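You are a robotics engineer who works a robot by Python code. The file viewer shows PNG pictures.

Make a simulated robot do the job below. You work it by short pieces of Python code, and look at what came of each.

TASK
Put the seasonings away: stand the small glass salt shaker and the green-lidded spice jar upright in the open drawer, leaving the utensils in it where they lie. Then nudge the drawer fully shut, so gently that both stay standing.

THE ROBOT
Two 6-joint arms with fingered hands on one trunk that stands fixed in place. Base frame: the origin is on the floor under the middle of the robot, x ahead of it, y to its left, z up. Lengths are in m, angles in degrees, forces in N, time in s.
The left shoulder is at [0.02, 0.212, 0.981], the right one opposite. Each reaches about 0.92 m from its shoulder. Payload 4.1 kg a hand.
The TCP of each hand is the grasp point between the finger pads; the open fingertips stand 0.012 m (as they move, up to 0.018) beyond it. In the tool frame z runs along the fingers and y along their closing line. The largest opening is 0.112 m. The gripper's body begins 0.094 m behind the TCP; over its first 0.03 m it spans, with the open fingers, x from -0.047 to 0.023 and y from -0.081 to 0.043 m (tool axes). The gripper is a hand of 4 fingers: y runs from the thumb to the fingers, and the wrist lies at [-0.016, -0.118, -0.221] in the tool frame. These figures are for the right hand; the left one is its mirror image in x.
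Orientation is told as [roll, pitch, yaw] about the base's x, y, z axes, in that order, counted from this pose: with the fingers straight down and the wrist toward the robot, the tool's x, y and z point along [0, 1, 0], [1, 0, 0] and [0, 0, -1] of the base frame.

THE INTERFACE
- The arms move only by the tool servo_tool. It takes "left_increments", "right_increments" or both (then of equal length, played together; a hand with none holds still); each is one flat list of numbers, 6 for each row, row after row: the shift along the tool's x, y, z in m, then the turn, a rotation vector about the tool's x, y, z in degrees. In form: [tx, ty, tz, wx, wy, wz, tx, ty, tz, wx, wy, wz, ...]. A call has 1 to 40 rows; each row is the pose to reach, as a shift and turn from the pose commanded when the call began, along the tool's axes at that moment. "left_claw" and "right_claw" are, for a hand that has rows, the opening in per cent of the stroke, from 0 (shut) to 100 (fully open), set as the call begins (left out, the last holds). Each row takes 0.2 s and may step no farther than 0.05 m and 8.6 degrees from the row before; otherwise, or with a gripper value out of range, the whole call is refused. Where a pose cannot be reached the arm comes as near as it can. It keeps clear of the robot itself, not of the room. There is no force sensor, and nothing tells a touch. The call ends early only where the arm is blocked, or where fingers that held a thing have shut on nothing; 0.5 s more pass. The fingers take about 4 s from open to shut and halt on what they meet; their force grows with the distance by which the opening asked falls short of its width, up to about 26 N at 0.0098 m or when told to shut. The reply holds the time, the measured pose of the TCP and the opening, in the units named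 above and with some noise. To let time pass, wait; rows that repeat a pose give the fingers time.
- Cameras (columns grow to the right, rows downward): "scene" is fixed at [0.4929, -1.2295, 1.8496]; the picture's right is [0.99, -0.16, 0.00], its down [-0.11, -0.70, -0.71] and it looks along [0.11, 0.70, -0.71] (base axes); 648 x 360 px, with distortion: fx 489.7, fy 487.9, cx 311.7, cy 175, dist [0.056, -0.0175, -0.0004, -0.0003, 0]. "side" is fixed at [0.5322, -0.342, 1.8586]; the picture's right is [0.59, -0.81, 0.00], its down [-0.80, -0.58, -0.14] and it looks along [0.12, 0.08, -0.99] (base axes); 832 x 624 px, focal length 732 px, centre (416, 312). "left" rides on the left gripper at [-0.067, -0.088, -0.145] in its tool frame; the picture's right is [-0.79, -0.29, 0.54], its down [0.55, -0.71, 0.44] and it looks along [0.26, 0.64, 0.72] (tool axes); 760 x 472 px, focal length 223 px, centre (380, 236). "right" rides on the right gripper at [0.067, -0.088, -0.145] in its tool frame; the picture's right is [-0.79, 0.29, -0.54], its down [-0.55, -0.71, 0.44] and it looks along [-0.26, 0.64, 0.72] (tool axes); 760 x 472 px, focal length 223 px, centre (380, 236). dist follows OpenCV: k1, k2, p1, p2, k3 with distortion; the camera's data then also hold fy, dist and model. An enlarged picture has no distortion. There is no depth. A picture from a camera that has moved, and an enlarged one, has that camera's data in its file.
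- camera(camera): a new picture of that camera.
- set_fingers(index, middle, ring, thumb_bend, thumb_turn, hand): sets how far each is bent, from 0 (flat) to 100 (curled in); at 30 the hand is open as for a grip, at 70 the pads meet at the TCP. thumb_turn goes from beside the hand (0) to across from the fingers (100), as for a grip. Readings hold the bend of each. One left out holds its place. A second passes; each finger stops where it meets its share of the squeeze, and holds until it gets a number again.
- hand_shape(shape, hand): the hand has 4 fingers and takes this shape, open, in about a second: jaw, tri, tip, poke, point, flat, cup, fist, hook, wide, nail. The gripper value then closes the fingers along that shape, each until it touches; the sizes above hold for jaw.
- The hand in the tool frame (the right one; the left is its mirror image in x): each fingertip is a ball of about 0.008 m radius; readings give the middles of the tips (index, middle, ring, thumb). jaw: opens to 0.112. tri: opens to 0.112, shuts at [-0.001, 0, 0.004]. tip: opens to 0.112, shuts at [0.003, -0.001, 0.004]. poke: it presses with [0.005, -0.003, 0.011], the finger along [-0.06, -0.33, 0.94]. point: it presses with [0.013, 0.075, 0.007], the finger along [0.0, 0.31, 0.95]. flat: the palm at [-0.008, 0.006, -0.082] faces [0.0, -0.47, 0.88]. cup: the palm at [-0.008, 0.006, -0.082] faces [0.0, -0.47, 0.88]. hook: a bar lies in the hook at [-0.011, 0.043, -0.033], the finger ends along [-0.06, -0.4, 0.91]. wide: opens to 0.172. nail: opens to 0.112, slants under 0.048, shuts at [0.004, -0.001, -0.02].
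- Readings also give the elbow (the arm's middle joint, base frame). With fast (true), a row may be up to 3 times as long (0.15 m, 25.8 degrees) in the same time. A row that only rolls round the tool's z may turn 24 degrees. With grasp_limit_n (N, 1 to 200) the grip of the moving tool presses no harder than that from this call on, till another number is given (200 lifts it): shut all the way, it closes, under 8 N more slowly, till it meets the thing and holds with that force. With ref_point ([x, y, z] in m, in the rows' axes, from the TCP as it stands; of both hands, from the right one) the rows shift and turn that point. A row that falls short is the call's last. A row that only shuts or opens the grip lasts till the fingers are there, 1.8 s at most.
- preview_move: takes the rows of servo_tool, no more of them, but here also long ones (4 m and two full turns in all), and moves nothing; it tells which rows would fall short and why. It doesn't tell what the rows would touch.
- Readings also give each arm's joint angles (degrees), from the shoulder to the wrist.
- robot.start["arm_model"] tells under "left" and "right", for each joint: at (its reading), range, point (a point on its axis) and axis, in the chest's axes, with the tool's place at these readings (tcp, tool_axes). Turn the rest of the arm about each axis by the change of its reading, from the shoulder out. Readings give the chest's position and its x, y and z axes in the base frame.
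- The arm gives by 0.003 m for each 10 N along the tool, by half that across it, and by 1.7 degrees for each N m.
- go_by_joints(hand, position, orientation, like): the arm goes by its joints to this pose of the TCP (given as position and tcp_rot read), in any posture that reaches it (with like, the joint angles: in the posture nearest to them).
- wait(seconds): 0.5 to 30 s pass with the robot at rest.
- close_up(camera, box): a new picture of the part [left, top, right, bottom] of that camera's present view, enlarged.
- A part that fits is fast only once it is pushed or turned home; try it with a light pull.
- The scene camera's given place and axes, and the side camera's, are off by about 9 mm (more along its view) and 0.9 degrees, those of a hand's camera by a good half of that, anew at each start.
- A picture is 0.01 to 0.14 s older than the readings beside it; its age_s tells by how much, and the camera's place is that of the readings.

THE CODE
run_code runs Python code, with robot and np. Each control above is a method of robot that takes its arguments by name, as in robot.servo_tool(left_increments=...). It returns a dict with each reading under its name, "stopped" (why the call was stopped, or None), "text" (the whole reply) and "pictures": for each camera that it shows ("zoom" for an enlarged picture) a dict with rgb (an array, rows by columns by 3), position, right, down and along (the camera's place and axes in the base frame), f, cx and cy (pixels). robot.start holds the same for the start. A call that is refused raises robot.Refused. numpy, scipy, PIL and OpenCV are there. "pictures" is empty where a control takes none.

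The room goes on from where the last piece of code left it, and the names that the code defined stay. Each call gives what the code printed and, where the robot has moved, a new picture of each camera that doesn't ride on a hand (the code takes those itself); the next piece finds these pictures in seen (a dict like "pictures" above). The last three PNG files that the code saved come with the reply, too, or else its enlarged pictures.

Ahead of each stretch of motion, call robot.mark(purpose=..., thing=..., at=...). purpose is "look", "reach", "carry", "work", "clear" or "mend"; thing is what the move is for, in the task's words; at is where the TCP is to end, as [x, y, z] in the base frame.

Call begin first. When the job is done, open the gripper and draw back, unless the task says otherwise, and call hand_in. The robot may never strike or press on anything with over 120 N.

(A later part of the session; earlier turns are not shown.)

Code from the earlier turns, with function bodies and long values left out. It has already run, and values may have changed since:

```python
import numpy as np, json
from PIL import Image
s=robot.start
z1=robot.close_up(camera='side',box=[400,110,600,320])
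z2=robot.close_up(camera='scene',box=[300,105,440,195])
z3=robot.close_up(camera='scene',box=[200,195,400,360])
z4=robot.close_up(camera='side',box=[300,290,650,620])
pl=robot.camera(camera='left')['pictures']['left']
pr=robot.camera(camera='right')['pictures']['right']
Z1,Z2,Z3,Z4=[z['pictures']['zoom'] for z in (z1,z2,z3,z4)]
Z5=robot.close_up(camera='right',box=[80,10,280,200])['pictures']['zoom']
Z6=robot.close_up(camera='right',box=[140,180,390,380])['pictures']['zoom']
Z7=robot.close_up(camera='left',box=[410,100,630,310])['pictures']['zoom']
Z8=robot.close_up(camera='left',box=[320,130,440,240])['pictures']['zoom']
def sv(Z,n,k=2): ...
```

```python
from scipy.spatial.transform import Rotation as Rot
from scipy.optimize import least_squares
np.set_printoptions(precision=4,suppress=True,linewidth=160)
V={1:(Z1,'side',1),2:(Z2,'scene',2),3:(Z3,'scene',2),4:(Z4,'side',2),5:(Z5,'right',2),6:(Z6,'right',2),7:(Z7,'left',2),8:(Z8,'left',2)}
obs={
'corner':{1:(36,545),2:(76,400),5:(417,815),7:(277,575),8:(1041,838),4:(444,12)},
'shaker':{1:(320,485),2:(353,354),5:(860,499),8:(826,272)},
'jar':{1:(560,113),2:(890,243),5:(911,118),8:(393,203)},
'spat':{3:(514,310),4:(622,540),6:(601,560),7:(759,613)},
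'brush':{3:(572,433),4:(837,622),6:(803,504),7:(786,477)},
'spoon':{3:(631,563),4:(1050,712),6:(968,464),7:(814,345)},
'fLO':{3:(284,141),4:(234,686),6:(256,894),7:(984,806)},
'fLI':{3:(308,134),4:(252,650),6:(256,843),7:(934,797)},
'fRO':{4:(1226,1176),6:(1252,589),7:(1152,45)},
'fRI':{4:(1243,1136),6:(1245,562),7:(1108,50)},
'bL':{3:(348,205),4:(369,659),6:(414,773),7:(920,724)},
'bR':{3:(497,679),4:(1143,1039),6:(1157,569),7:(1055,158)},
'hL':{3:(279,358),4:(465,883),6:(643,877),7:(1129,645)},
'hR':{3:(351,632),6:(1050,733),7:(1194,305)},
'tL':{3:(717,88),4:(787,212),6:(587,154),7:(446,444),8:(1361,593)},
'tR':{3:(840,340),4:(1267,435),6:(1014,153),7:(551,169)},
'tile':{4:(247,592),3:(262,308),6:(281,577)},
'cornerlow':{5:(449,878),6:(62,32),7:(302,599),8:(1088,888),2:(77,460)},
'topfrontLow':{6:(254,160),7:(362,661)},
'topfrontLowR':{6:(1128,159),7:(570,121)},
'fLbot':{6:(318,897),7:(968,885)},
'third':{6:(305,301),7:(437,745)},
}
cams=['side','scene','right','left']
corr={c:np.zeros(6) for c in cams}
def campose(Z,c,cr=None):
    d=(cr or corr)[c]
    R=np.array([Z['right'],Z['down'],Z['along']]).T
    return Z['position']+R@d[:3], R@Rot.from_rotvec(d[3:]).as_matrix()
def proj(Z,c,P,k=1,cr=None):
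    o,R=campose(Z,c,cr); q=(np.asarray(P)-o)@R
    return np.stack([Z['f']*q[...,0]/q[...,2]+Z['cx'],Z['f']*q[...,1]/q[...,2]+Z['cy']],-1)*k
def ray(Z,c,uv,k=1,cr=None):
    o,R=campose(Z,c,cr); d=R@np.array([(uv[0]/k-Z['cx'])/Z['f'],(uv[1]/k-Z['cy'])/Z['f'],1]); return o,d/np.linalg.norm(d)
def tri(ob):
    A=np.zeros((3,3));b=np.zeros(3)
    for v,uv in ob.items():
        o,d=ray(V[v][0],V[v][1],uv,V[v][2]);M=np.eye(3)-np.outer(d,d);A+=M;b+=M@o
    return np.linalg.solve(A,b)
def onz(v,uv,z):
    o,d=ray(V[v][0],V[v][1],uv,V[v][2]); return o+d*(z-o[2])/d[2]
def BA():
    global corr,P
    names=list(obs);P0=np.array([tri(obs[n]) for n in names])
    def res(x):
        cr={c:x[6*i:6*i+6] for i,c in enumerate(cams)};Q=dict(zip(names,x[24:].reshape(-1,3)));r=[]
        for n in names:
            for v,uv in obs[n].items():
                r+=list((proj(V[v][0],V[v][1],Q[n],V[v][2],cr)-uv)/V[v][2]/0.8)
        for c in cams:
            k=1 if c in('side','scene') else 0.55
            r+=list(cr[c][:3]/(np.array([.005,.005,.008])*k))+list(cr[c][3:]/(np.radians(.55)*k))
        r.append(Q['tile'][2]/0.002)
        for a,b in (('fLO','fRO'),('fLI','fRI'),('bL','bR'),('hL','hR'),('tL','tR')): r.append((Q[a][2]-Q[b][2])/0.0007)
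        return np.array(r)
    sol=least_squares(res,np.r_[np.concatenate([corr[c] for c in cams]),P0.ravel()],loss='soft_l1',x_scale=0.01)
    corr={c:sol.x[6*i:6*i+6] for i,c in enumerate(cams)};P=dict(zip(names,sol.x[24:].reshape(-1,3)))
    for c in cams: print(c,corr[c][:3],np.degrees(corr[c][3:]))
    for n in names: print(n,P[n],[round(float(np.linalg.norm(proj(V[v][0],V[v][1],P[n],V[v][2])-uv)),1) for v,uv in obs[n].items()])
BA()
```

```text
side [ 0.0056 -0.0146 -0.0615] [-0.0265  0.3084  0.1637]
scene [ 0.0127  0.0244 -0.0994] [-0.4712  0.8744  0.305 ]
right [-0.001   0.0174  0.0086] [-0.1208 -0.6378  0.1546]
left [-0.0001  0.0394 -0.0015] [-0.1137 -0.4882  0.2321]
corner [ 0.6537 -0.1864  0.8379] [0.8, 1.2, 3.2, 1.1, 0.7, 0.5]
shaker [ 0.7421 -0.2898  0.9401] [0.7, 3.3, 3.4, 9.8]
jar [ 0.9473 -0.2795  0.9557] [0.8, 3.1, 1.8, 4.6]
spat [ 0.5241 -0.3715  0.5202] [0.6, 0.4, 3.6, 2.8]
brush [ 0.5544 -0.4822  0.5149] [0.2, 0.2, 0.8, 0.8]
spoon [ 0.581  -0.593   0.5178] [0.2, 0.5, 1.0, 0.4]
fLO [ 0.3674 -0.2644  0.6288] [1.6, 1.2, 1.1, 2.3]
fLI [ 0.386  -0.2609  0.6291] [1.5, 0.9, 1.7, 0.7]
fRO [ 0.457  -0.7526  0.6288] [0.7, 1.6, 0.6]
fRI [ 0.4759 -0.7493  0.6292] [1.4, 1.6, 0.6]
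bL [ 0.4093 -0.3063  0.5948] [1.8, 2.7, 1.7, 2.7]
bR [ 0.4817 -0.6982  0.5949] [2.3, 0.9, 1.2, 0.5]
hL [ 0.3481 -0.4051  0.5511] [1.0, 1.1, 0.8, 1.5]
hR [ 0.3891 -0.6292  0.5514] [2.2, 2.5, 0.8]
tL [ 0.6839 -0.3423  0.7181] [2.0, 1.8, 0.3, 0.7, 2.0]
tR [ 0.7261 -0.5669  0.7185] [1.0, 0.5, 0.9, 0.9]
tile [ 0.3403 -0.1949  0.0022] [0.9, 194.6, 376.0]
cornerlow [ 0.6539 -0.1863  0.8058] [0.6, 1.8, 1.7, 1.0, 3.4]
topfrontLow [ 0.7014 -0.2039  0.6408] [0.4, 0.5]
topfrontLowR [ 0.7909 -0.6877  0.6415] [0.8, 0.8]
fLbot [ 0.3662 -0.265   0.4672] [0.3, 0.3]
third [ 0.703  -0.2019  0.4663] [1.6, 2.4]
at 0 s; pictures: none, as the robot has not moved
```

```python
del obs['tile']
floorpts=[]
known=[]  # (view,uv,P,sigma)
def BA():
    global corr,P
    corr={c:np.zeros(6) for c in cams}
    names=list(obs);P0=np.array([tri(obs[n]) for n in names])
    def res(x):
        cr={c:x[6*i:6*i+6] for i,c in enumerate(cams)};Q=dict(zip(names,x[24:].reshape(-1,3)));r=[]
        for n in names:
            for v,uv in obs[n].items():
                r+=list((proj(V[v][0],V[v][1],Q[n],V[v][2],cr)-uv)/V[v][2]/(2 if n in('jar','shaker') else 0.8))
        for c in cams:
            k=1 if c in('side','scene') else 0.55
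            r+=list(cr[c][:3]/(np.array([.005,.005,.008])*k))+list(cr[c][3:]/(np.radians(.55)*k))
        for n in floorpts: r.append(Q[n][2]/0.002)
        for v,uv,p,sg in known: r+=list((proj(V[v][0],V[v][1],p,V[v][2],cr)-uv)/V[v][2]/sg)
        for a,b in (('fLO','fRO'),('fLI','fRI'),('bL','bR'),('hL','hR'),('tL','tR')): r.append((Q[a][2]-Q[b][2])/0.0007)
        return np.array(r)
    sol=least_squares(res,np.r_[np.zeros(24),P0.ravel()],x_scale=0.01)
    corr={c:sol.x[6*i:6*i+6] for i,c in enumerate(cams)};P=dict(zip(names,sol.x[24:].reshape(-1,3)))
    C=np.sqrt(np.diag(np.linalg.inv(sol.jac.T@sol.jac)))[24:].reshape(-1,3)
    for c in cams: print(c,corr[c][:3],np.degrees(corr[c][3:]))
    for i,n in enumerate(names): print(n,P[n],C[i],[round(float(np.linalg.norm(proj(V[v][0],V[v][1],P[n],V[v][2])-uv)),1) for v,uv in obs[n].items()])
BA()
for v,uv in ((4,(247,592)),(4,(467,141)),(3,(262,308)),(6,(281,577)),(6,(1059,718)),(6,(1215,412)),(6,(1363,901)),(7,(1030,800)),(7,(1096,513)),(7,(1150,261)),(7,(1193,39)),(7,(860,92))):
    print(v,uv,onz(v,uv,0))
```

```text
side [ 0.0014 -0.0019 -0.0066] [-0.3749  0.2822  0.0684]
scene [0.0025 0.0035 0.0137] [0.1445 0.3233 0.415 ]
right [0.0026 0.0022 0.0003] [-0.0514 -0.209   0.0889]
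left [-0.0022  0.0013 -0.0003] [ 0.0266 -0.1791 -0.047 ]
corner [ 0.6292 -0.2065  0.9031] [0.0031 0.0023 0.0037] [0.3, 0.7, 1.1, 1.1, 1.4, 1.1]
shaker [ 0.709  -0.2973  0.9917] [0.0032 0.0024 0.0034] [1.9, 3.1, 2.7, 5.3]
jar [ 0.8907 -0.2884  1.0059] [0.004  0.0026 0.0036] [1.2, 2.1, 0.6, 5.9]
spat [ 0.5131 -0.3719  0.6258] [0.0033 0.0026 0.0056] [0.4, 1.0, 2.9, 2.0]
brush [ 0.5403 -0.4698  0.6204] [0.0034 0.0028 0.0055] [0.4, 0.2, 1.0, 1.2]
spoon [ 0.5641 -0.568   0.6226] [0.0035 0.0031 0.0055] [0.6, 0.5, 0.9, 0.7]
fLO [ 0.3752 -0.2768  0.7207] [0.0029 0.0024 0.0049] [1.1, 0.4, 1.1, 1.0]
fLI [ 0.3917 -0.2737  0.7209] [0.0029 0.0024 0.0049] [1.4, 1.9, 2.1, 1.4]
fRO [ 0.4548 -0.7095  0.7207] [0.0033 0.0037 0.0049] [0.5, 0.4, 0.3]
fRI [ 0.4715 -0.7065  0.721 ] [0.0033 0.0036 0.0049] [0.9, 0.6, 0.9]
bL [ 0.4122 -0.3139  0.6901] [0.003  0.0025 0.005 ] [0.7, 1.9, 1.1, 2.1]
bR [ 0.4767 -0.6616  0.6901] [0.0033 0.0033 0.005 ] [0.4, 0.7, 0.3, 0.4]
hL [ 0.358  -0.4015  0.6519] [0.0031 0.0026 0.0052] [0.4, 0.7, 0.2, 1.3]
hR [ 0.3945 -0.6004  0.6521] [0.0032 0.0031 0.0052] [1.1, 1.5, 0.8]
tL [ 0.6557 -0.3452  0.7973] [0.0033 0.0025 0.0043] [1.7, 1.4, 0.2, 0.9, 1.6]
tR [ 0.6938 -0.5447  0.7976] [0.0035 0.0029 0.0043] [0.8, 1.3, 1.0, 1.4]
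cornerlow [ 0.6289 -0.2067  0.8749] [0.0031 0.0024 0.0039] [1.3, 1.9, 1.8, 1.4, 0.9]
topfrontLow [ 0.6711 -0.2234  0.7282] [0.0038 0.0027 0.0054] [0.2, 0.2]
topfrontLowR [ 0.7515 -0.653   0.7296] [0.0049 0.0047 0.0064] [0.7, 0.7]
fLbot [ 0.3743 -0.2783  0.5763] [0.0033 0.0027 0.0064] [0.6, 0.5]
third [ 0.6731 -0.2226  0.5726] [0.0043 0.0029 0.007 ] [1.1, 1.4]
4 (247, 592) [ 0.3293 -0.2054  0.    ]
4 (467, 141) [ 0.6574 -0.1444  0.    ]
3 (262, 308) [0.2669 0.114  0.    ]
6 (281, 577) [ 0.652  -0.1466  0.    ]
6 (1059, 718) [ 0.4455 -0.8614  0.    ]
6 (1215, 412) [ 0.8349 -1.1315  0.    ]
6 (1363, 901) [ 0.1778 -1.2514  0.    ]
7 (1030, 800) [ 0.385  -0.5274  0.    ]
7 (1096, 513) [ 0.4403 -0.8515  0.    ]
7 (1150, 261) [ 0.4993 -1.1785  0.    ]
7 (1193, 39) [ 0.563  -1.5088  0.    ]
7 (860, 92) [ 0.8877 -1.4401  0.    ]
at 0 s; pictures: none, as the robot has not moved
```

```python
obs['tA']={4:(467,141),6:(281,577)};obs['tB']={6:(1059,718),7:(1096,513)};floorpts=['tA','tB']
BA()
from PIL import ImageDraw
R0=np.array([[0,1,0],[1,0,0],[0,0,-1.]]).T
def rpy2R(r): return Rot.from_euler('xyz',r,degrees=True).as_matrix()@R0
def R2rpy(R): return Rot.from_matrix(R@R0.T).as_euler('xyz',degrees=True)
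def pose(r,h='right'): return np.array(r[h+'_position']),rpy2R(r[h+'_tcp_rot'])
def tips(r,h='right'):
    p,R=pose(r,h); return p+np.array(r[h+'_fingertips'])@R.T
def zoom(c,box): return robot.close_up(camera=c,box=[int(b) for b in box])['pictures']['zoom']
def show(Z,c,name,pts=(),balls=(),lines=(),k=2):
    im=Image.fromarray(Z['rgb']); im=im.resize((im.width*k,im.height*k),Image.LANCZOS);d=ImageDraw.Draw(im)
    for p in pts:
        u,v=proj(Z,c,p,k);d.ellipse([u-2,v-2,u+2,v+2],fill='red')
    for p,r in balls:
        u,v=proj(Z,c,p,k);o,R=campose(Z,c);rr=k*Z['f']*r/((p-o)@R[:,2]);d.ellipse([u-rr,v-rr,u+rr,v+rr],outline='red')
    for L in lines:
        d.line([tuple(x) for x in proj(Z,c,np.array(L),k)],fill='red')
    im.save(name)
Z9=zoom('scene',[110,60,290,200]);Z10=zoom('side',[0,220,260,400]);Z11=zoom('right',[290,160,500,400])
show(Z9,'scene','a.png',balls=[(t,.008) for t in tips(s)])
show(Z10,'side','b.png',balls=[(t,.008) for t in tips(s,'left')])
show(Z11,'right','c.png',balls=[(t,.008) for t in tips(s)])
```

```text
side [ 0.001  -0.0021 -0.0028] [-0.4648  0.2159  0.0937]
scene [0.0016 0.002  0.0232] [0.245  0.2432 0.4873]
right [ 0.0036  0.0015 -0.0014] [-0.0575 -0.2662  0.1374]
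left [-0.0021  0.0002 -0.0019] [ 0.1476 -0.2354 -0.0785]
corner [ 0.6268 -0.2071  0.9087] [0.0029 0.0023 0.0031] [0.2, 1.2, 1.5, 1.3, 2.0, 1.3]
shaker [ 0.7059 -0.2971  0.9964] [0.003  0.0023 0.003 ] [1.6, 2.9, 3.1, 5.1]
jar [ 0.8857 -0.2885  1.0107] [0.0036 0.0026 0.0031] [1.3, 0.6, 0.5, 4.9]
spat [ 0.5113 -0.3707  0.6352] [0.0032 0.0026 0.0043] [0.4, 0.8, 2.9, 2.3]
brush [ 0.5383 -0.4677  0.6297] [0.0033 0.0027 0.0043] [0.3, 0.2, 0.8, 0.7]
spoon [ 0.5617 -0.5649  0.6319] [0.0034 0.0029 0.0043] [0.6, 0.7, 0.8, 0.2]
fLO [ 0.375  -0.2767  0.7288] [0.0029 0.0024 0.0038] [1.0, 0.3, 1.0, 0.7]
fLI [ 0.3913 -0.2736  0.729 ] [0.0029 0.0024 0.0038] [1.3, 1.9, 2.0, 1.7]
fRO [ 0.4536 -0.7049  0.7288] [0.0032 0.0033 0.0039] [0.5, 0.6, 0.2]
fRI [ 0.4702 -0.7019  0.7292] [0.0032 0.0032 0.0039] [0.8, 0.2, 1.1]
bL [ 0.4116 -0.3133  0.6985] [0.003  0.0024 0.0039] [0.6, 1.7, 1.1, 1.9]
bR [ 0.4753 -0.6576  0.6985] [0.0032 0.003  0.0039] [0.3, 0.6, 0.2, 0.4]
hL [ 0.358  -0.4     0.6608] [0.0031 0.0025 0.0041] [0.4, 1.1, 0.1, 1.3]
hR [ 0.3941 -0.5969  0.661 ] [0.0032 0.0029 0.004 ] [0.9, 1.4, 0.9]
tL [ 0.6528 -0.3446  0.8043] [0.0031 0.0024 0.0035] [1.7, 1.2, 0.2, 0.9, 1.5]
tR [ 0.6903 -0.542   0.8047] [0.0033 0.0028 0.0035] [0.9, 1.7, 0.8, 2.0]
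cornerlow [ 0.6263 -0.2073  0.8808] [0.003  0.0024 0.0032] [0.9, 1.5, 1.5, 0.8, 0.7]
topfrontLow [ 0.6679 -0.2239  0.7363] [0.0036 0.0026 0.0044] [0.1, 0.2]
topfrontLowR [ 0.7464 -0.6482  0.739 ] [0.0046 0.0044 0.0054] [1.2, 1.2]
fLbot [ 0.3742 -0.278   0.5867] [0.0033 0.0026 0.0051] [0.2, 0.2]
third [ 0.6695 -0.2231  0.5835] [0.004  0.0029 0.0057] [1.2, 1.6]
tA [ 0.6536 -0.1441 -0.0003] [0.005 0.004 0.002] [0.7, 0.9]
tB [ 0.4434 -0.8587 -0.0004] [0.0052 0.0047 0.002 ] [2.6, 2.5]
at 0 s; pictures: a.png, b.png, c.png
```

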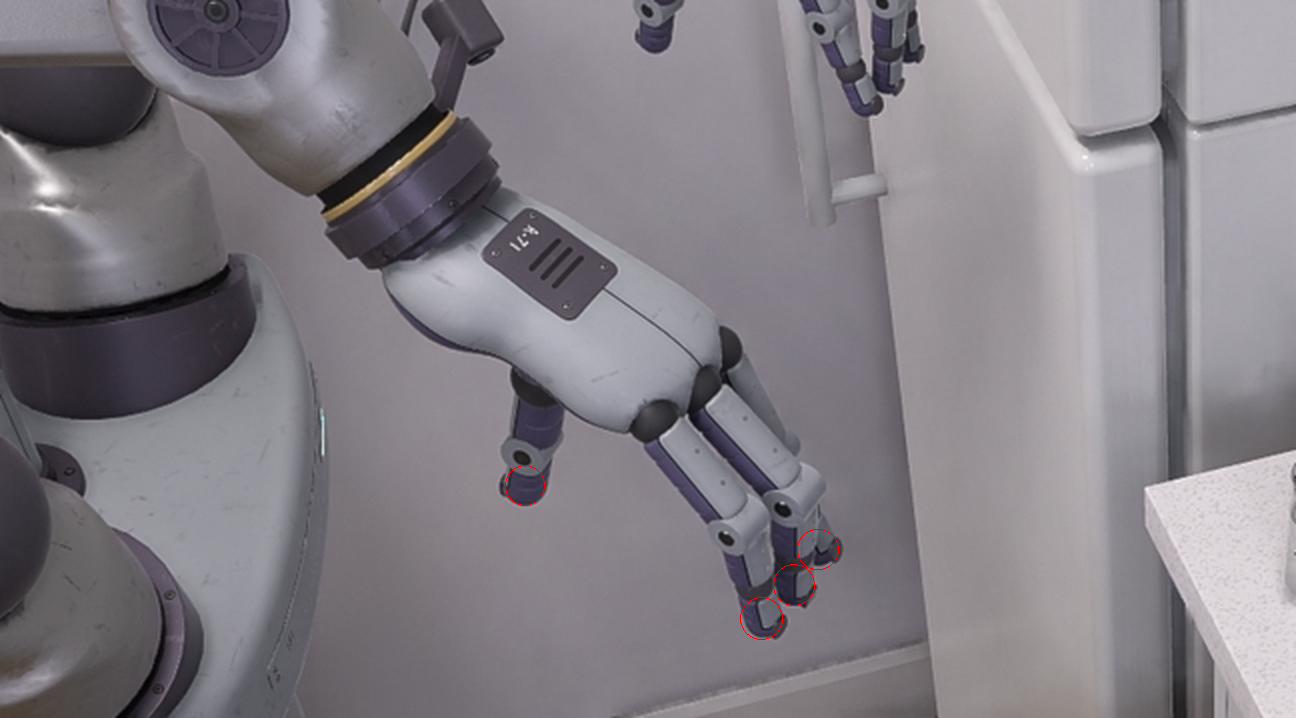

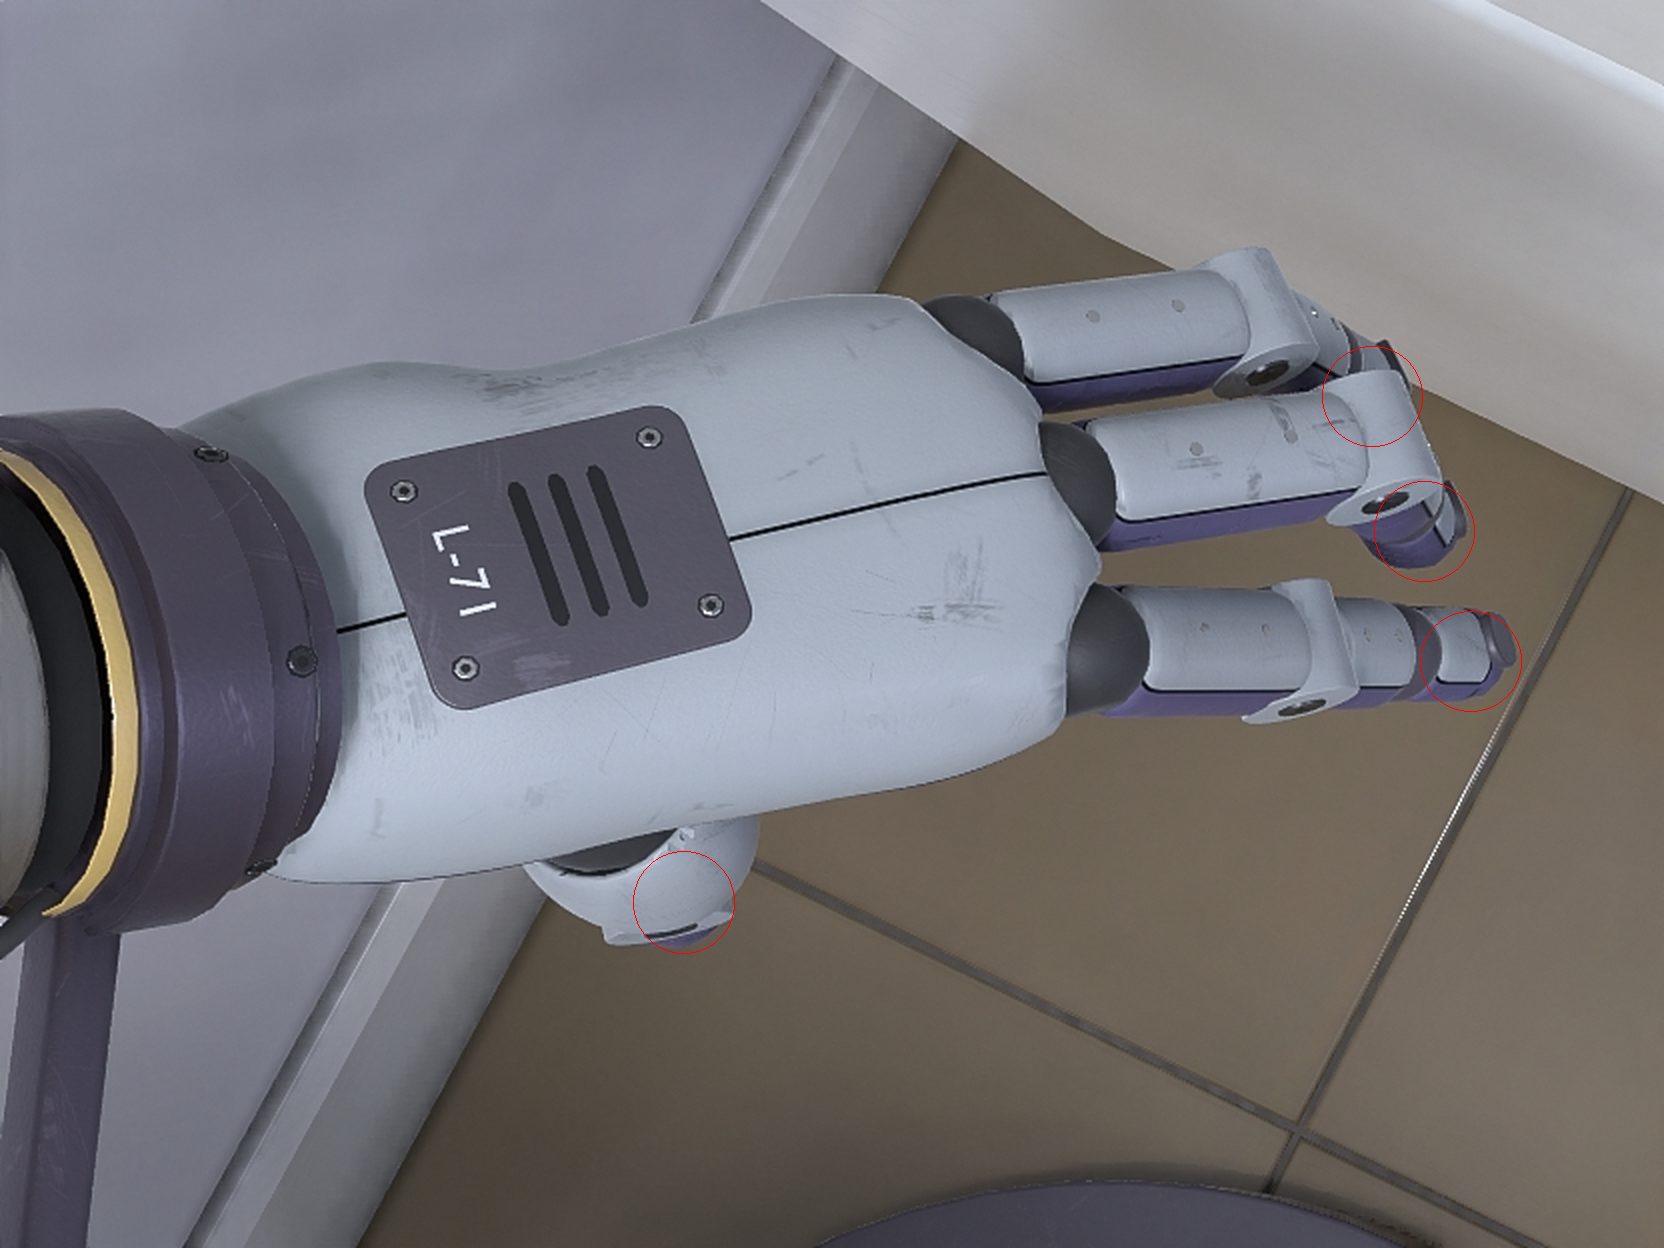

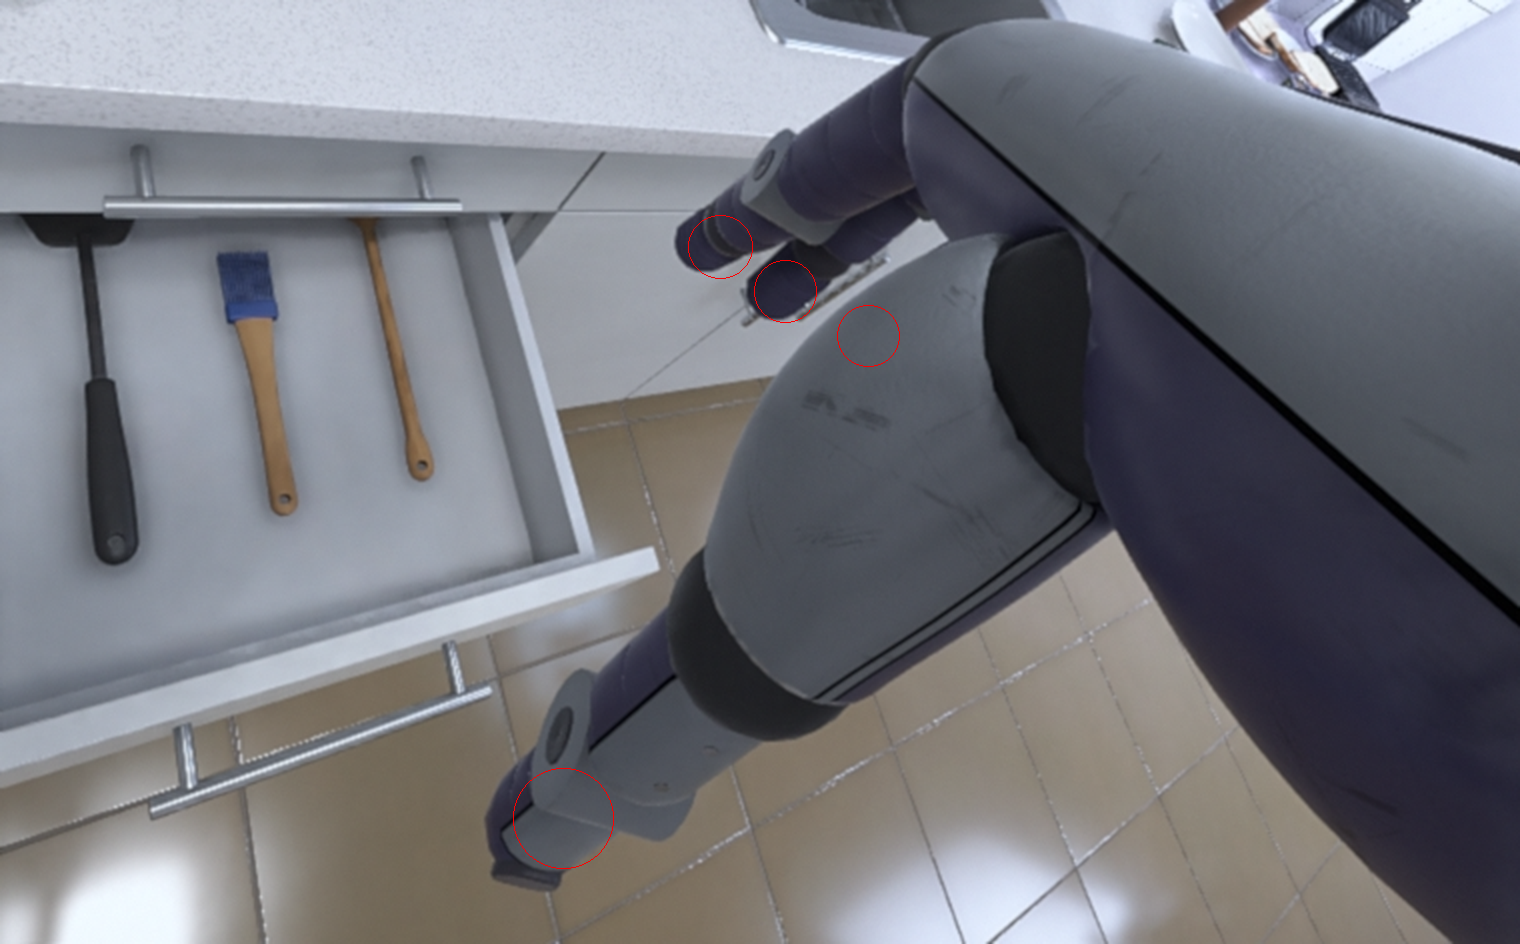

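```python
V.update({9:(Z9,'scene',2),10:(Z10,'side',2),11:(Z11,'right',2),12:(pl,'left',2)})
tr=tips(s);tl=tips(s,'left')
known=[(11,(706,240),tr[0],2.5),(11,(778,290),tr[1],2.5),(11,(536,818),tr[3],5),
(10,(1465,655),tl[0],4),(10,(1415,520),tl[1],4),(10,(684,898),tl[3],6),
(9,(524,486),tr[3],2),(9,(820,547),tr[0],2),(9,(795,586),tr[1],2),(9,(762,620),tr[2],2),
(8,(720,850),tl[0],4),(12,(830,758),tl[3],2.5)]
BA()
for v,uv,p,sg in known: print(v,uv,proj(V[v][0],V[v][1],p,V[v][2]))
d=P['fLO']-P['fRO']+P['fLI']-P['fRI'];d[2]=0;vv=d/np.linalg.norm(d);uu=np.array([vv[1],-vv[0],0]);ZZ=np.array([0,0,1.])
C=np.array([uu,vv,ZZ]); print(np.degrees(np.arctan2(uu[1],uu[0])))
for n in P: print(n,C@P[n])
def circ(c,r,z): 
    t=np.linspace(0,2*np.pi,50);return np.c_[c[0]+r*np.cos(t),c[1]+r*np.sin(t),np.full(50,z)]
zc=P['corner'][2]
gl=tri({1:(266,246),2:(507,180)});print('glass',gl)
def rings():
    return [circ(P['jar'],.019,P['jar'][2]-.002),circ(P['jar'],.019,P['jar'][2]-.02),circ(P['jar'],.0215,zc+.004),circ(P['jar'],.0215,zc+.07),
    circ(P['shaker'],.016,P['shaker'][2]-.011),circ(P['shaker'],.016,P['shaker'][2]-.021),circ(P['shaker'],.019,zc+.003),circ(gl,.04,gl[2]),circ(gl,.034,zc)]
show(Z1,'side','a.png',lines=rings());show(Z2,'scene','b.png',lines=rings());show(Z8,'left','c.png',lines=rings())
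```

```text
side [ 0.0025  0.0003 -0.0048] [-0.4043  0.2439  0.2397]
scene [0.0008 0.0023 0.0214] [0.2506 0.2877 0.5961]
right [ 0.0064  0.0015 -0.0019] [-0.1038 -0.2284  0.2811]
left [-0.0027 -0.0029 -0.0027] [ 0.1954 -0.1542  0.044 ]
corner [ 0.6267 -0.2097  0.9111] [0.001  0.0008 0.0014] [0.3, 0.9, 1.3, 1.2, 1.6, 1.2]
shaker [ 0.7056 -0.2999  0.9986] [0.0012 0.0009 0.0015] [1.7, 2.7, 3.3, 5.4]
jar [ 0.8852 -0.2917  1.013 ] [0.0016 0.0012 0.0018] [1.3, 0.4, 0.9, 4.9]
spat [ 0.5111 -0.3728  0.6378] [0.0015 0.0012 0.0025] [0.3, 1.0, 2.9, 2.2]
brush [ 0.5378 -0.4697  0.6323] [0.0016 0.0013 0.0025] [0.4, 0.2, 0.8, 0.9]
spoon [ 0.5609 -0.5668  0.6344] [0.0017 0.0015 0.0024] [0.6, 0.6, 0.8, 0.4]
fLO [ 0.3751 -0.2785  0.7313] [0.0012 0.001  0.0021] [1.0, 0.3, 0.8, 0.7]
fLI [ 0.3914 -0.2754  0.7314] [0.0012 0.001  0.0021] [1.4, 1.9, 1.9, 1.6]
fRO [ 0.4525 -0.7065  0.7312] [0.0016 0.0018 0.0021] [0.5, 0.7, 0.2]
fRI [ 0.4691 -0.7036  0.7316] [0.0017 0.0018 0.0021] [0.7, 0.2, 1.1]
bL [ 0.4115 -0.3152  0.701 ] [0.0013 0.001  0.002 ] [0.7, 1.8, 1.0, 1.9]
bR [ 0.4744 -0.6592  0.701 ] [0.0016 0.0016 0.002 ] [0.2, 0.5, 0.4, 0.4]
hL [ 0.3577 -0.4016  0.6633] [0.0014 0.0012 0.0022] [0.3, 1.0, 0.1, 1.3]
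hR [ 0.3933 -0.5984  0.6635] [0.0016 0.0015 0.0022] [0.8, 1.4, 0.8]
tL [ 0.6524 -0.347   0.8067] [0.0013 0.001  0.0017] [1.6, 1.3, 0.3, 0.9, 1.5]
tR [ 0.6894 -0.5444  0.8071] [0.0015 0.0013 0.0017] [0.7, 1.6, 0.9, 1.8]
cornerlow [ 0.6263 -0.2099  0.8832] [0.0011 0.0008 0.0015] [1.1, 1.7, 1.7, 1.2, 0.7]
topfrontLow [ 0.6678 -0.2265  0.7388] [0.002  0.0012 0.0031] [0.1, 0.2]
topfrontLowR [ 0.7454 -0.6509  0.741 ] [0.0034 0.0034 0.0044] [1.1, 1.1]
fLbot [ 0.3742 -0.2798  0.5893] [0.0016 0.0012 0.0036] [0.3, 0.3]
third [ 0.6694 -0.2256  0.5862] [0.0025 0.0015 0.0045] [1.1, 1.4]
tA [ 0.6548 -0.1459 -0.0002] [0.0033 0.0027 0.002 ] [0.5, 0.7]
tB [ 0.442  -0.8612 -0.0004] [0.0035 0.0034 0.002 ] [2.9, 2.6]
11 (706, 240) [708.3021 246.4724]
11 (778, 290) [774.2488 290.5174]
11 (536, 818) [547.6145 816.4317]
10 (1465, 655) [1462.9902  654.3075]
10 (1415, 520) [1416.1719  524.914 ]
10 (684, 898) [678.1658 896.764 ]
9 (524, 486) [526.0027 486.2974]
9 (820, 547) [818.5073 549.8129]
9 (795, 586) [794.7654 584.8968]
9 (762, 620) [762.6327 618.6407]
8 (720, 850) [713.4454 845.3192]
12 (830, 758) [826.7517 756.2791]
10.269339784215722
corner [ 0.5793 -0.318   0.9111]
shaker [ 0.6408 -0.4209  0.9986]
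jar [ 0.819  -0.4448  1.013 ]
spat [ 0.4364 -0.4579  0.6378]
brush [ 0.4454 -0.558   0.6323]
spoon [ 0.4509 -0.6578  0.6344]
fLO [ 0.3194 -0.3409  0.7313]
fLI [ 0.336  -0.3408  0.7314]
fRO [ 0.3193 -0.7758  0.7312]
fRI [ 0.3361 -0.7759  0.7316]
bL [ 0.3487 -0.3835  0.701 ]
bR [ 0.3492 -0.7332  0.701 ]
hL [ 0.2804 -0.459   0.6633]
hR [ 0.2803 -0.6589  0.6635]
tL [ 0.5801 -0.4578  0.8067]
tR [ 0.5813 -0.6586  0.8071]
cornerlow [ 0.5788 -0.3182  0.8832]
topfrontLow [ 0.6168 -0.3419  0.7388]
topfrontLowR [ 0.6174 -0.7734  0.741 ]
fLbot [ 0.3184 -0.342   0.5893]
third [ 0.6185 -0.3413  0.5862]
tA [ 0.6183 -0.2603 -0.0002]
tB [ 0.2814 -0.9262 -0.0004]
glass [ 0.7729 -0.2253  1.0022]
at 0 s; pictures: a.png, b.png, c.png
```

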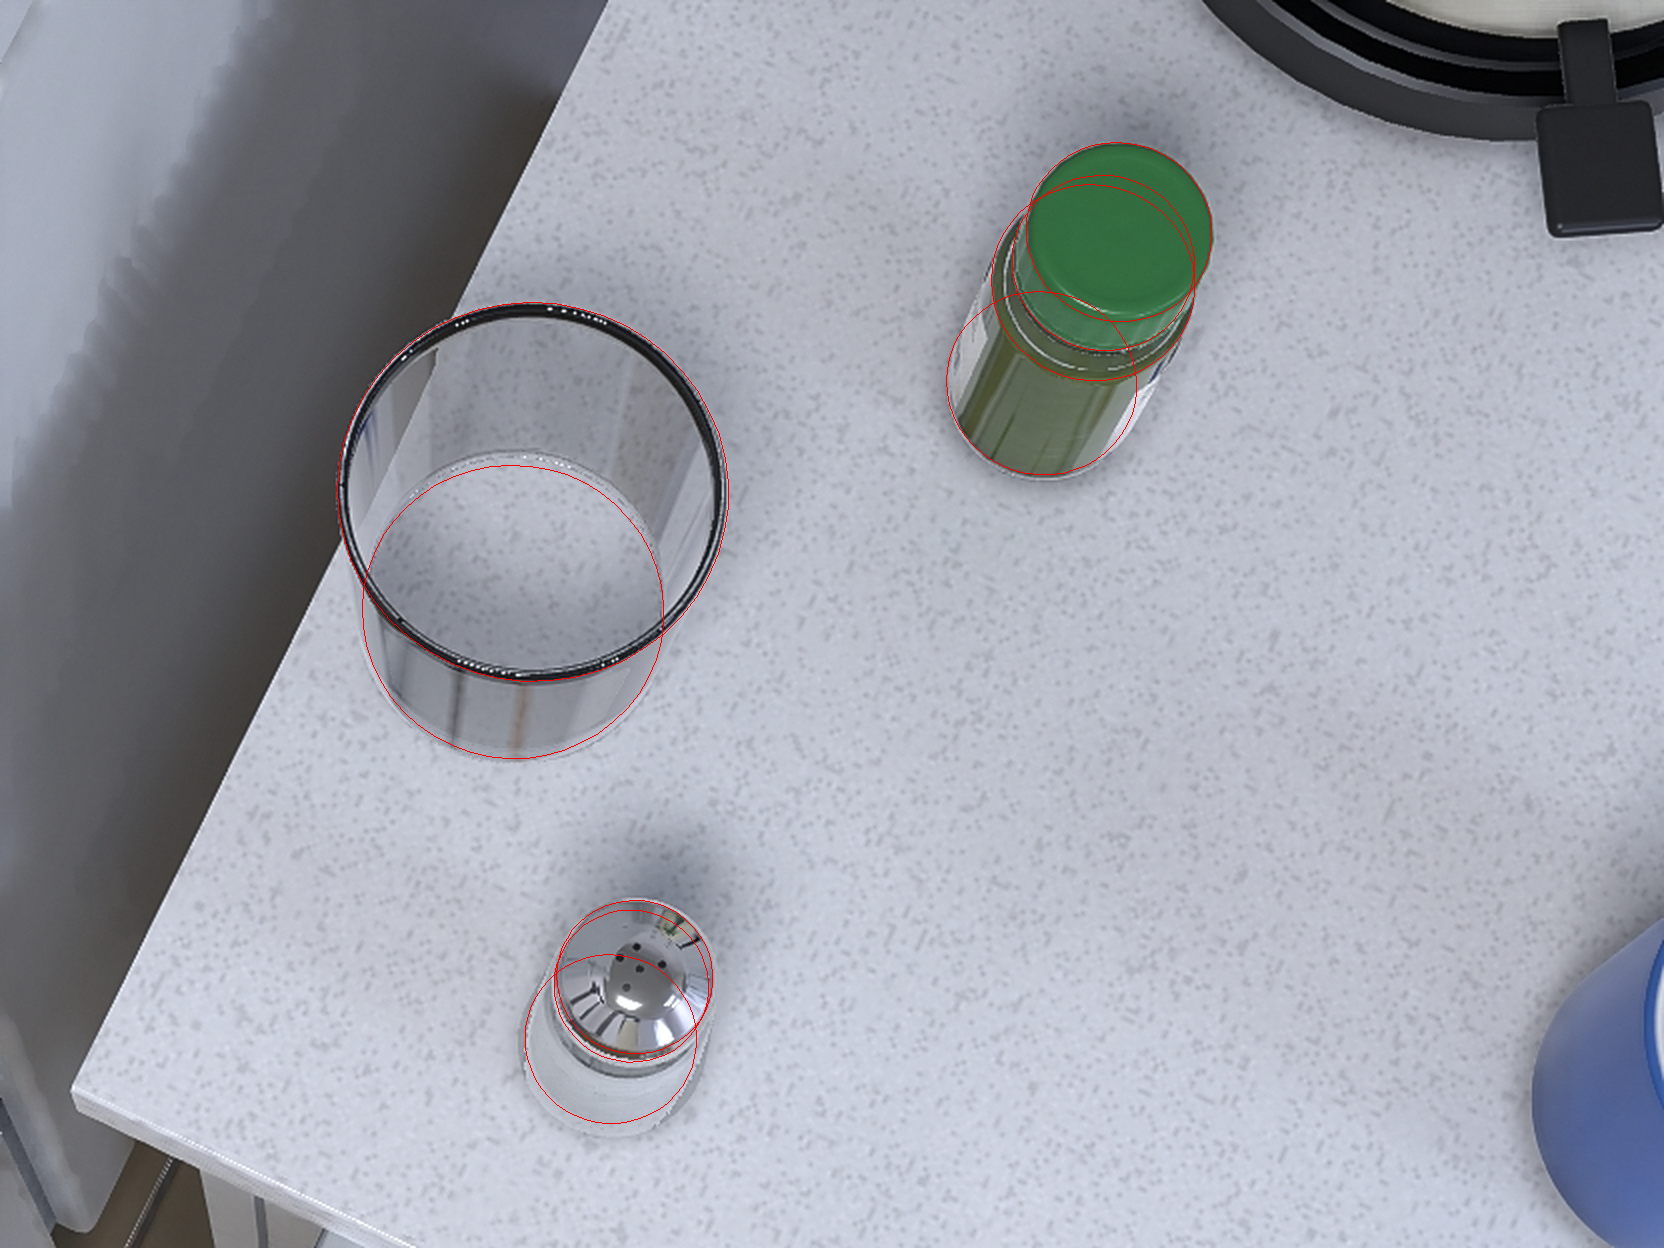

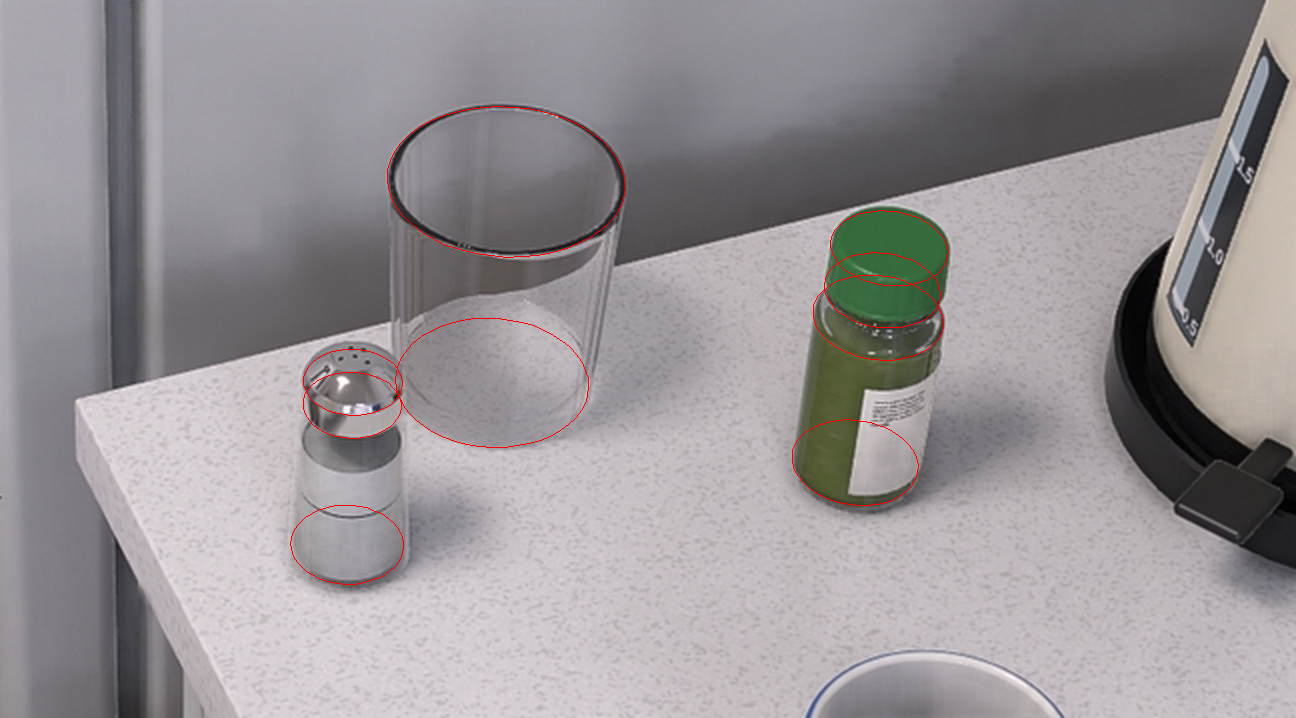

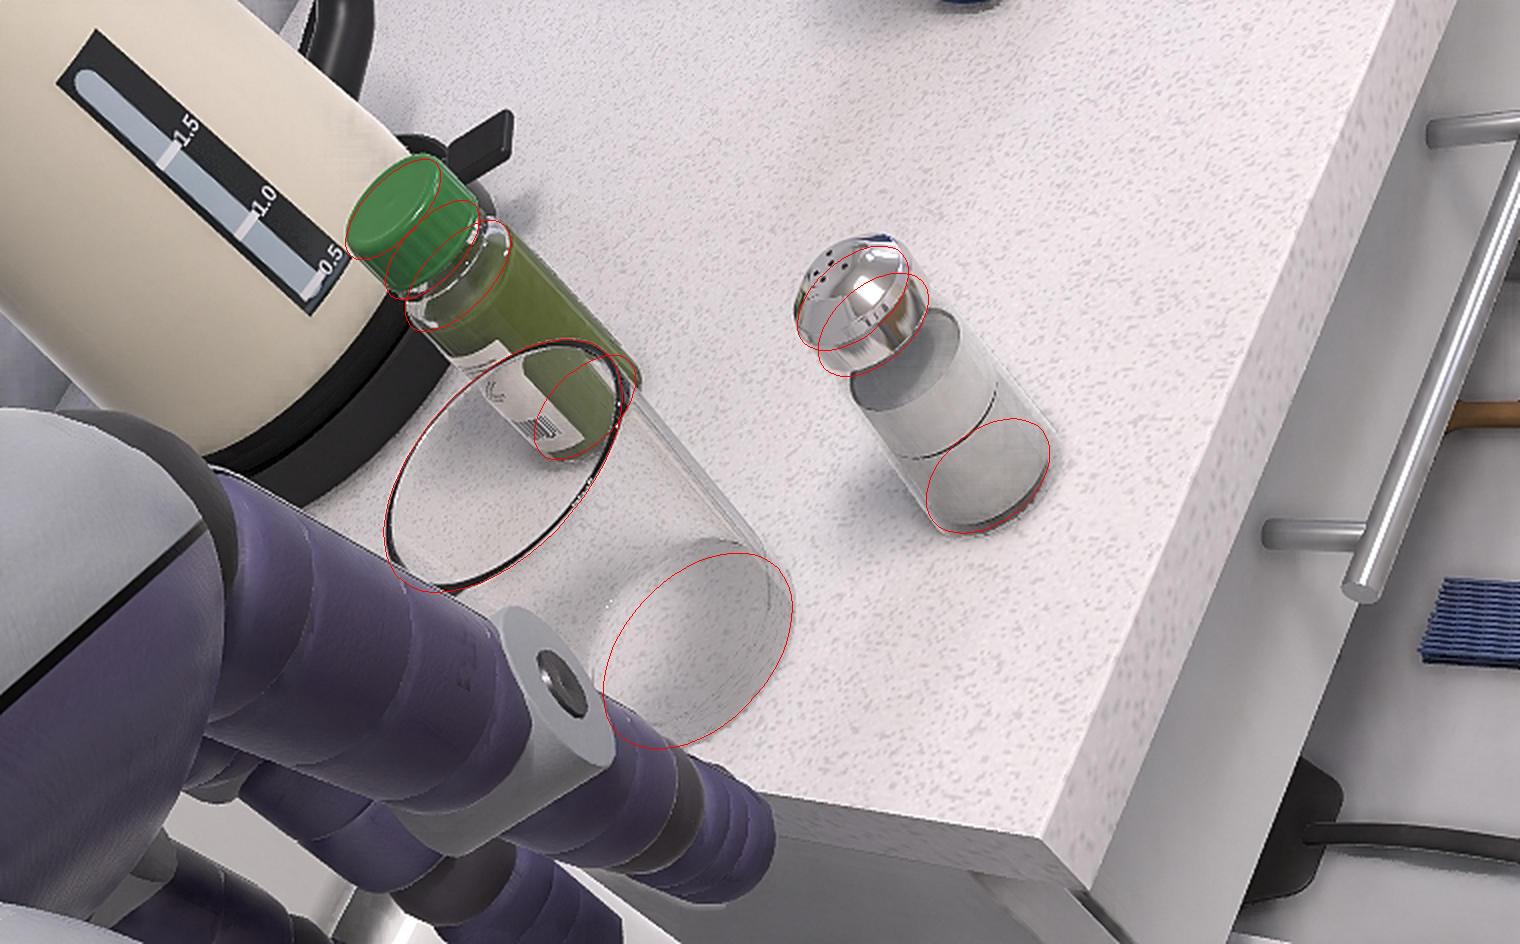

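```python
def onplane(v,uv,n,dist):
    o,d=ray(V[v][0],V[v][1],uv,V[v][2]); return o+d*(dist-o@n)/(d@n)
for v,uv,w in ((7,(1020,256),-.7332),(7,(560,279),-.7332),(6,(1101,580),-.7332),(6,(1003,180),-.7332),(4,(1107,1002),-.7332),(3,(380,268),-.3835),(3,(700,174),-.3835)):
    print(v,C@onplane(v,uv,vv,w))
# other objects
V[13]=(s['pictures']['side'],'side',1)
print('mug',C@onz(13,(670,283),1.005),C@onz(13,(648,295),zc),'kettle',C@onz(13,(613,68),zc+.02),C@onz(13,(548,62),zc+.02),'switch',C@onz(13,(629,140),zc+.035))
print('fridge',C@onz(13,(368,338),0.03),C@onz(6,(245,620),.03),C@onz(6,(248,555),.03))
print('utensil ends',[C@onz(4,uv,.632) for uv in ((615,570),(830,646),(1043,735))])
AM=s['arm_model'];chest=np.array([0,0,0.981])
def fk(q,h='right',allp=False):
    m=AM[h];T=np.eye(4);pts=[]
    for i in range(7):
        p=np.array(m['point'][i]);pts.append(T[:3,:3]@p+T[:3,3]+chest)
        a=np.array(m['axis'][i])
        if not a.any(): continue
        Rj=Rot.from_rotvec(a/np.linalg.norm(a)*np.radians(q[i]-m['at'][i])).as_matrix()
        J=np.eye(4);J[:3,:3]=Rj;J[:3,3]=p-Rj@p;T=T@J
    p=T[:3,:3]@np.array(m['tcp'])+T[:3,3]+chest;R=T[:3,:3]@np.array(m['tool_axes']).T
    return (p,R,np.array(pts)) if allp else (p,R)
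idx=[0,1,3,4,5,6]
def ik(p,R,q0,h='right'):
    rg=np.array(AM[h]['range'])[idx]
    def f(x):
        q=np.zeros(7);q[idx]=x;pp,RR=fk(q,h);return np.r_[(pp-p)*100,Rot.from_matrix(RR@R.T).as_rotvec()*20]
    so=least_squares(f,np.clip(np.array(q0)[idx],rg[:,0]+.01,rg[:,1]-.01),bounds=(rg[:,0],rg[:,1]),max_nfev=60)
    q=np.zeros(7);q[idx]=so.x;return q,np.linalg.norm(so.fun)
def G(yaw,tilt,pitch=0):
    # tilt about the closing line (index up), pitch lifts fingers forward
    return rpy2R([0,0,yaw])@Rot.from_euler('y',tilt,degrees=True).as_matrix()@Rot.from_euler('x',-pitch,degrees=True).as_matrix()
q0=s['right_joint angles']
jar=P['jar'].copy();sh=P['shaker'].copy()
for name,p in (('jar',np.r_[jar[:2],1.0]),('shaker',np.r_[sh[:2],.975]),('dr1',C.T@[.42,-.51,.70]),('dr2',C.T@[.42,-.61,.70])):
    print(name)
    for tilt in (0,20,35,50):
        for yaw in (-50,-30,-10,10):
            q,e=ik(p,G(yaw,tilt),q0);print(tilt,yaw,np.round(q),round(e,2))
```

```text
7 [ 0.3583 -0.7332  0.6225]
7 [ 0.6402 -0.7332  0.6233]
6 [ 0.3601 -0.7332  0.6206]
6 [ 0.6647 -0.7332  0.6277]
4 [ 0.3491 -0.7332  0.6218]
3 [ 0.3617 -0.3835  0.6243]
3 [ 0.5963 -0.3835  0.6255]
mug [ 0.7328 -0.644   1.005 ] [ 0.7349 -0.647   0.9111] kettle [ 0.9941 -0.4779  0.9311] [ 0.9638 -0.3953  0.9311] switch [ 0.9032 -0.5359  0.9461]
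fridge [ 0.5802 -0.2512  0.03  ] [ 0.5784 -0.2414  0.03  ] [ 0.6345 -0.2433  0.03  ]
utensil ends [array([ 0.4236, -0.4609,  0.632 ]), array([ 0.4347, -0.5598,  0.632 ]), array([ 0.4403, -0.6595,  0.632 ])]
jar
0 -50 [ -8.  69.   0.  25. -62.  53.  72.] 9.13
0 -30 [ -6.  68.   0.  24. -53.  46.  50.] 8.0
0 -10 [ -5.  67.   0.  22. -38.  41.  24.] 7.84
0 10 [ -4.  67.   0.  18. -20.  42.  -6.] 8.67
20 -50 [ -5.  68.   0.  24. -52.  45.  77.] 5.69
20 -30 [ -3.  67.   0.  21. -34.  40.  48.] 6.08
20 -10 [ -1.  67.   0.  16. -14.  41.  17.] 7.69
20 10 [  13.   66.    0.   18. -160.  -44.  152.] 9.91
35 -50 [ -3.  68.   0.  23. -43.  38.  78.] 3.16
35 -30 [ -0.  68.   0.  17. -16.  37.  42.] 4.76
35 -10 [  14.   67.    0.   19. -156.  -40.  172.] 7.26
35 10 [  16.   67.    0.   21. -145.  -45.  151.] 10.51
50 -50 [ -1.  69.   0.  21. -30.  30.  75.] 0.84
50 -30 [  15.   64.    0.   35. -138.  -24.  172.] 3.66
50 -10 [  17.   69.    0.   23. -136.  -39.  165.] 6.74
50 10 [ 9. 69.  0.  6. 32. 53. -4.] 11.67
shaker
0 -50 [ -9.  49.   0.  61. -58.  63.  80.] 0.0
0 -30 [ -7.  43.   0.  70. -56.  48.  63.] 0.0
0 -10 [ -4.  42.   0.  68. -41.  39.  33.] 0.0
0 10 [ -2.  44.   0.  56. -16.  44.  -7.] 0.0
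20 -50 [ -4.  37.   0.  86. -70.  37. 105.] 0.0
20 -30 [ -1.  36.   0.  81. -47.  27.  66.] 0.0
20 -10 [ 2. 41.  0. 62. -8. 37. 12.] 0.0
20 10 [  6.  52.   0.  32.   9.  63. -17.] 0.0
35 -50 [   5.   32.    0.   99. -104.   19.  144.] 0.0
35 -30 [  3.  34.   0.  84. -24.  13.  51.] 0.0
35 -10 [ 8. 42.  0. 56. 17. 41. -3.] 0.0
35 10 [ 11.  63.   0.   8.  23.  80. -13.] 0.39
50 -50 [ 11.  33.   0.  83. 114.  -5. -72.] 0.0
50 -30 [ 12.  33.   0.  97. -66. -13.  97.] 0.0
50 -10 [ 14.  45.   0.  52.  38.  47. -13.] 0.0
50 10 [16. 66.  0.  5. 37. 83. -9.] 1.23
dr1
0 -50 [  27.   43.    0.  124. -138.   43.  154.] 0.0
0 -30 [  34.   42.    0.  121. -162.   33.  150.] 0.0
0 -10 [ 23.  41.   0. 109.  24. -16. -45.] 0.0
0 10 [ 28.  41.   0. 115. -28. -15. -15.] 0.0
20 -50 [ 22.  43.   0. 116.  28. -33.  -4.] 0.0
20 -30 [ 28.  42.   0. 117.  -3. -26.   5.] 0.0
20 -10 [ 35.  42.   0. 116. -47. -22.  25.] 0.0
20 10 [ 36.  47.   0.  83.  46.  33. -81.] 0.0
35 -50 [ 29.  45.   0. 124.  -2. -45.  26.] 0.0
35 -30 [ 37.  44.   0. 121. -35. -36.  35.] 0.0
35 -10 [ 43.  48.   0.  86.  66.  35. -81.] 0.0
35 10 [ 40.  54.   0.  70.  45.  52. -72.] 0.0
50 -50 [ 37.  49.   0. 127. -22. -59.  42.] 0.0
50 -30 [ 45.  48.   0. 119. -56. -48.  52.] 0.0
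50 -10 [ 47.  55.   0.  76.  66.  51. -73.] 0.0
50 10 [ 44.  63.   0.  55.  47.  70. -62.] 0.0
dr2
0 -50 [  36.   44.    0.  110. -139.   32.  143.] 0.0
0 -30 [  42.   43.    0.  105. -164.   18.  145.] 0.32
0 -10 [ 32.  44.   0.  96.   3.  -4. -32.] 0.0
0 10 [ 41.  44.   0. 102. -83. -15.  30.] 0.0
20 -50 [ 32.  44.   0. 100.  25. -18. -10.] 0.0
20 -30 [ 38.  44.   0. 105. -30. -17.  25.] 0.0
20 -10 [ 46.  46.   0.  99. -92. -23.  62.] 0.0
20 10 [  51.   53.    0.   79. -133.  -41.   85.] 0.0
35 -50 [ 39.  45.   0. 110. -18. -32.  34.] 0.0
35 -30 [ 47.  47.   0. 105. -63. -31.  57.] 0.0
35 -10 [  53.   52.    0.   87. -111.  -40.   85.] 0.0
35 10 [ 45.  66.   0.  35.  37.  72. -59.] 0.0
50 -50 [ 46.  49.   0. 112. -38. -47.  53.] 0.0
50 -30 [ 53.  52.   0.  99. -78. -45.  74.] 0.0
50 -10 [  57.   61.    0.   74. -116.  -56.   99.] 0.0
50 10 [ 48.  81.   0.   4.  43.  93. -43.] 1.3
at 0 s; pictures: none, as the robot has not moved
```

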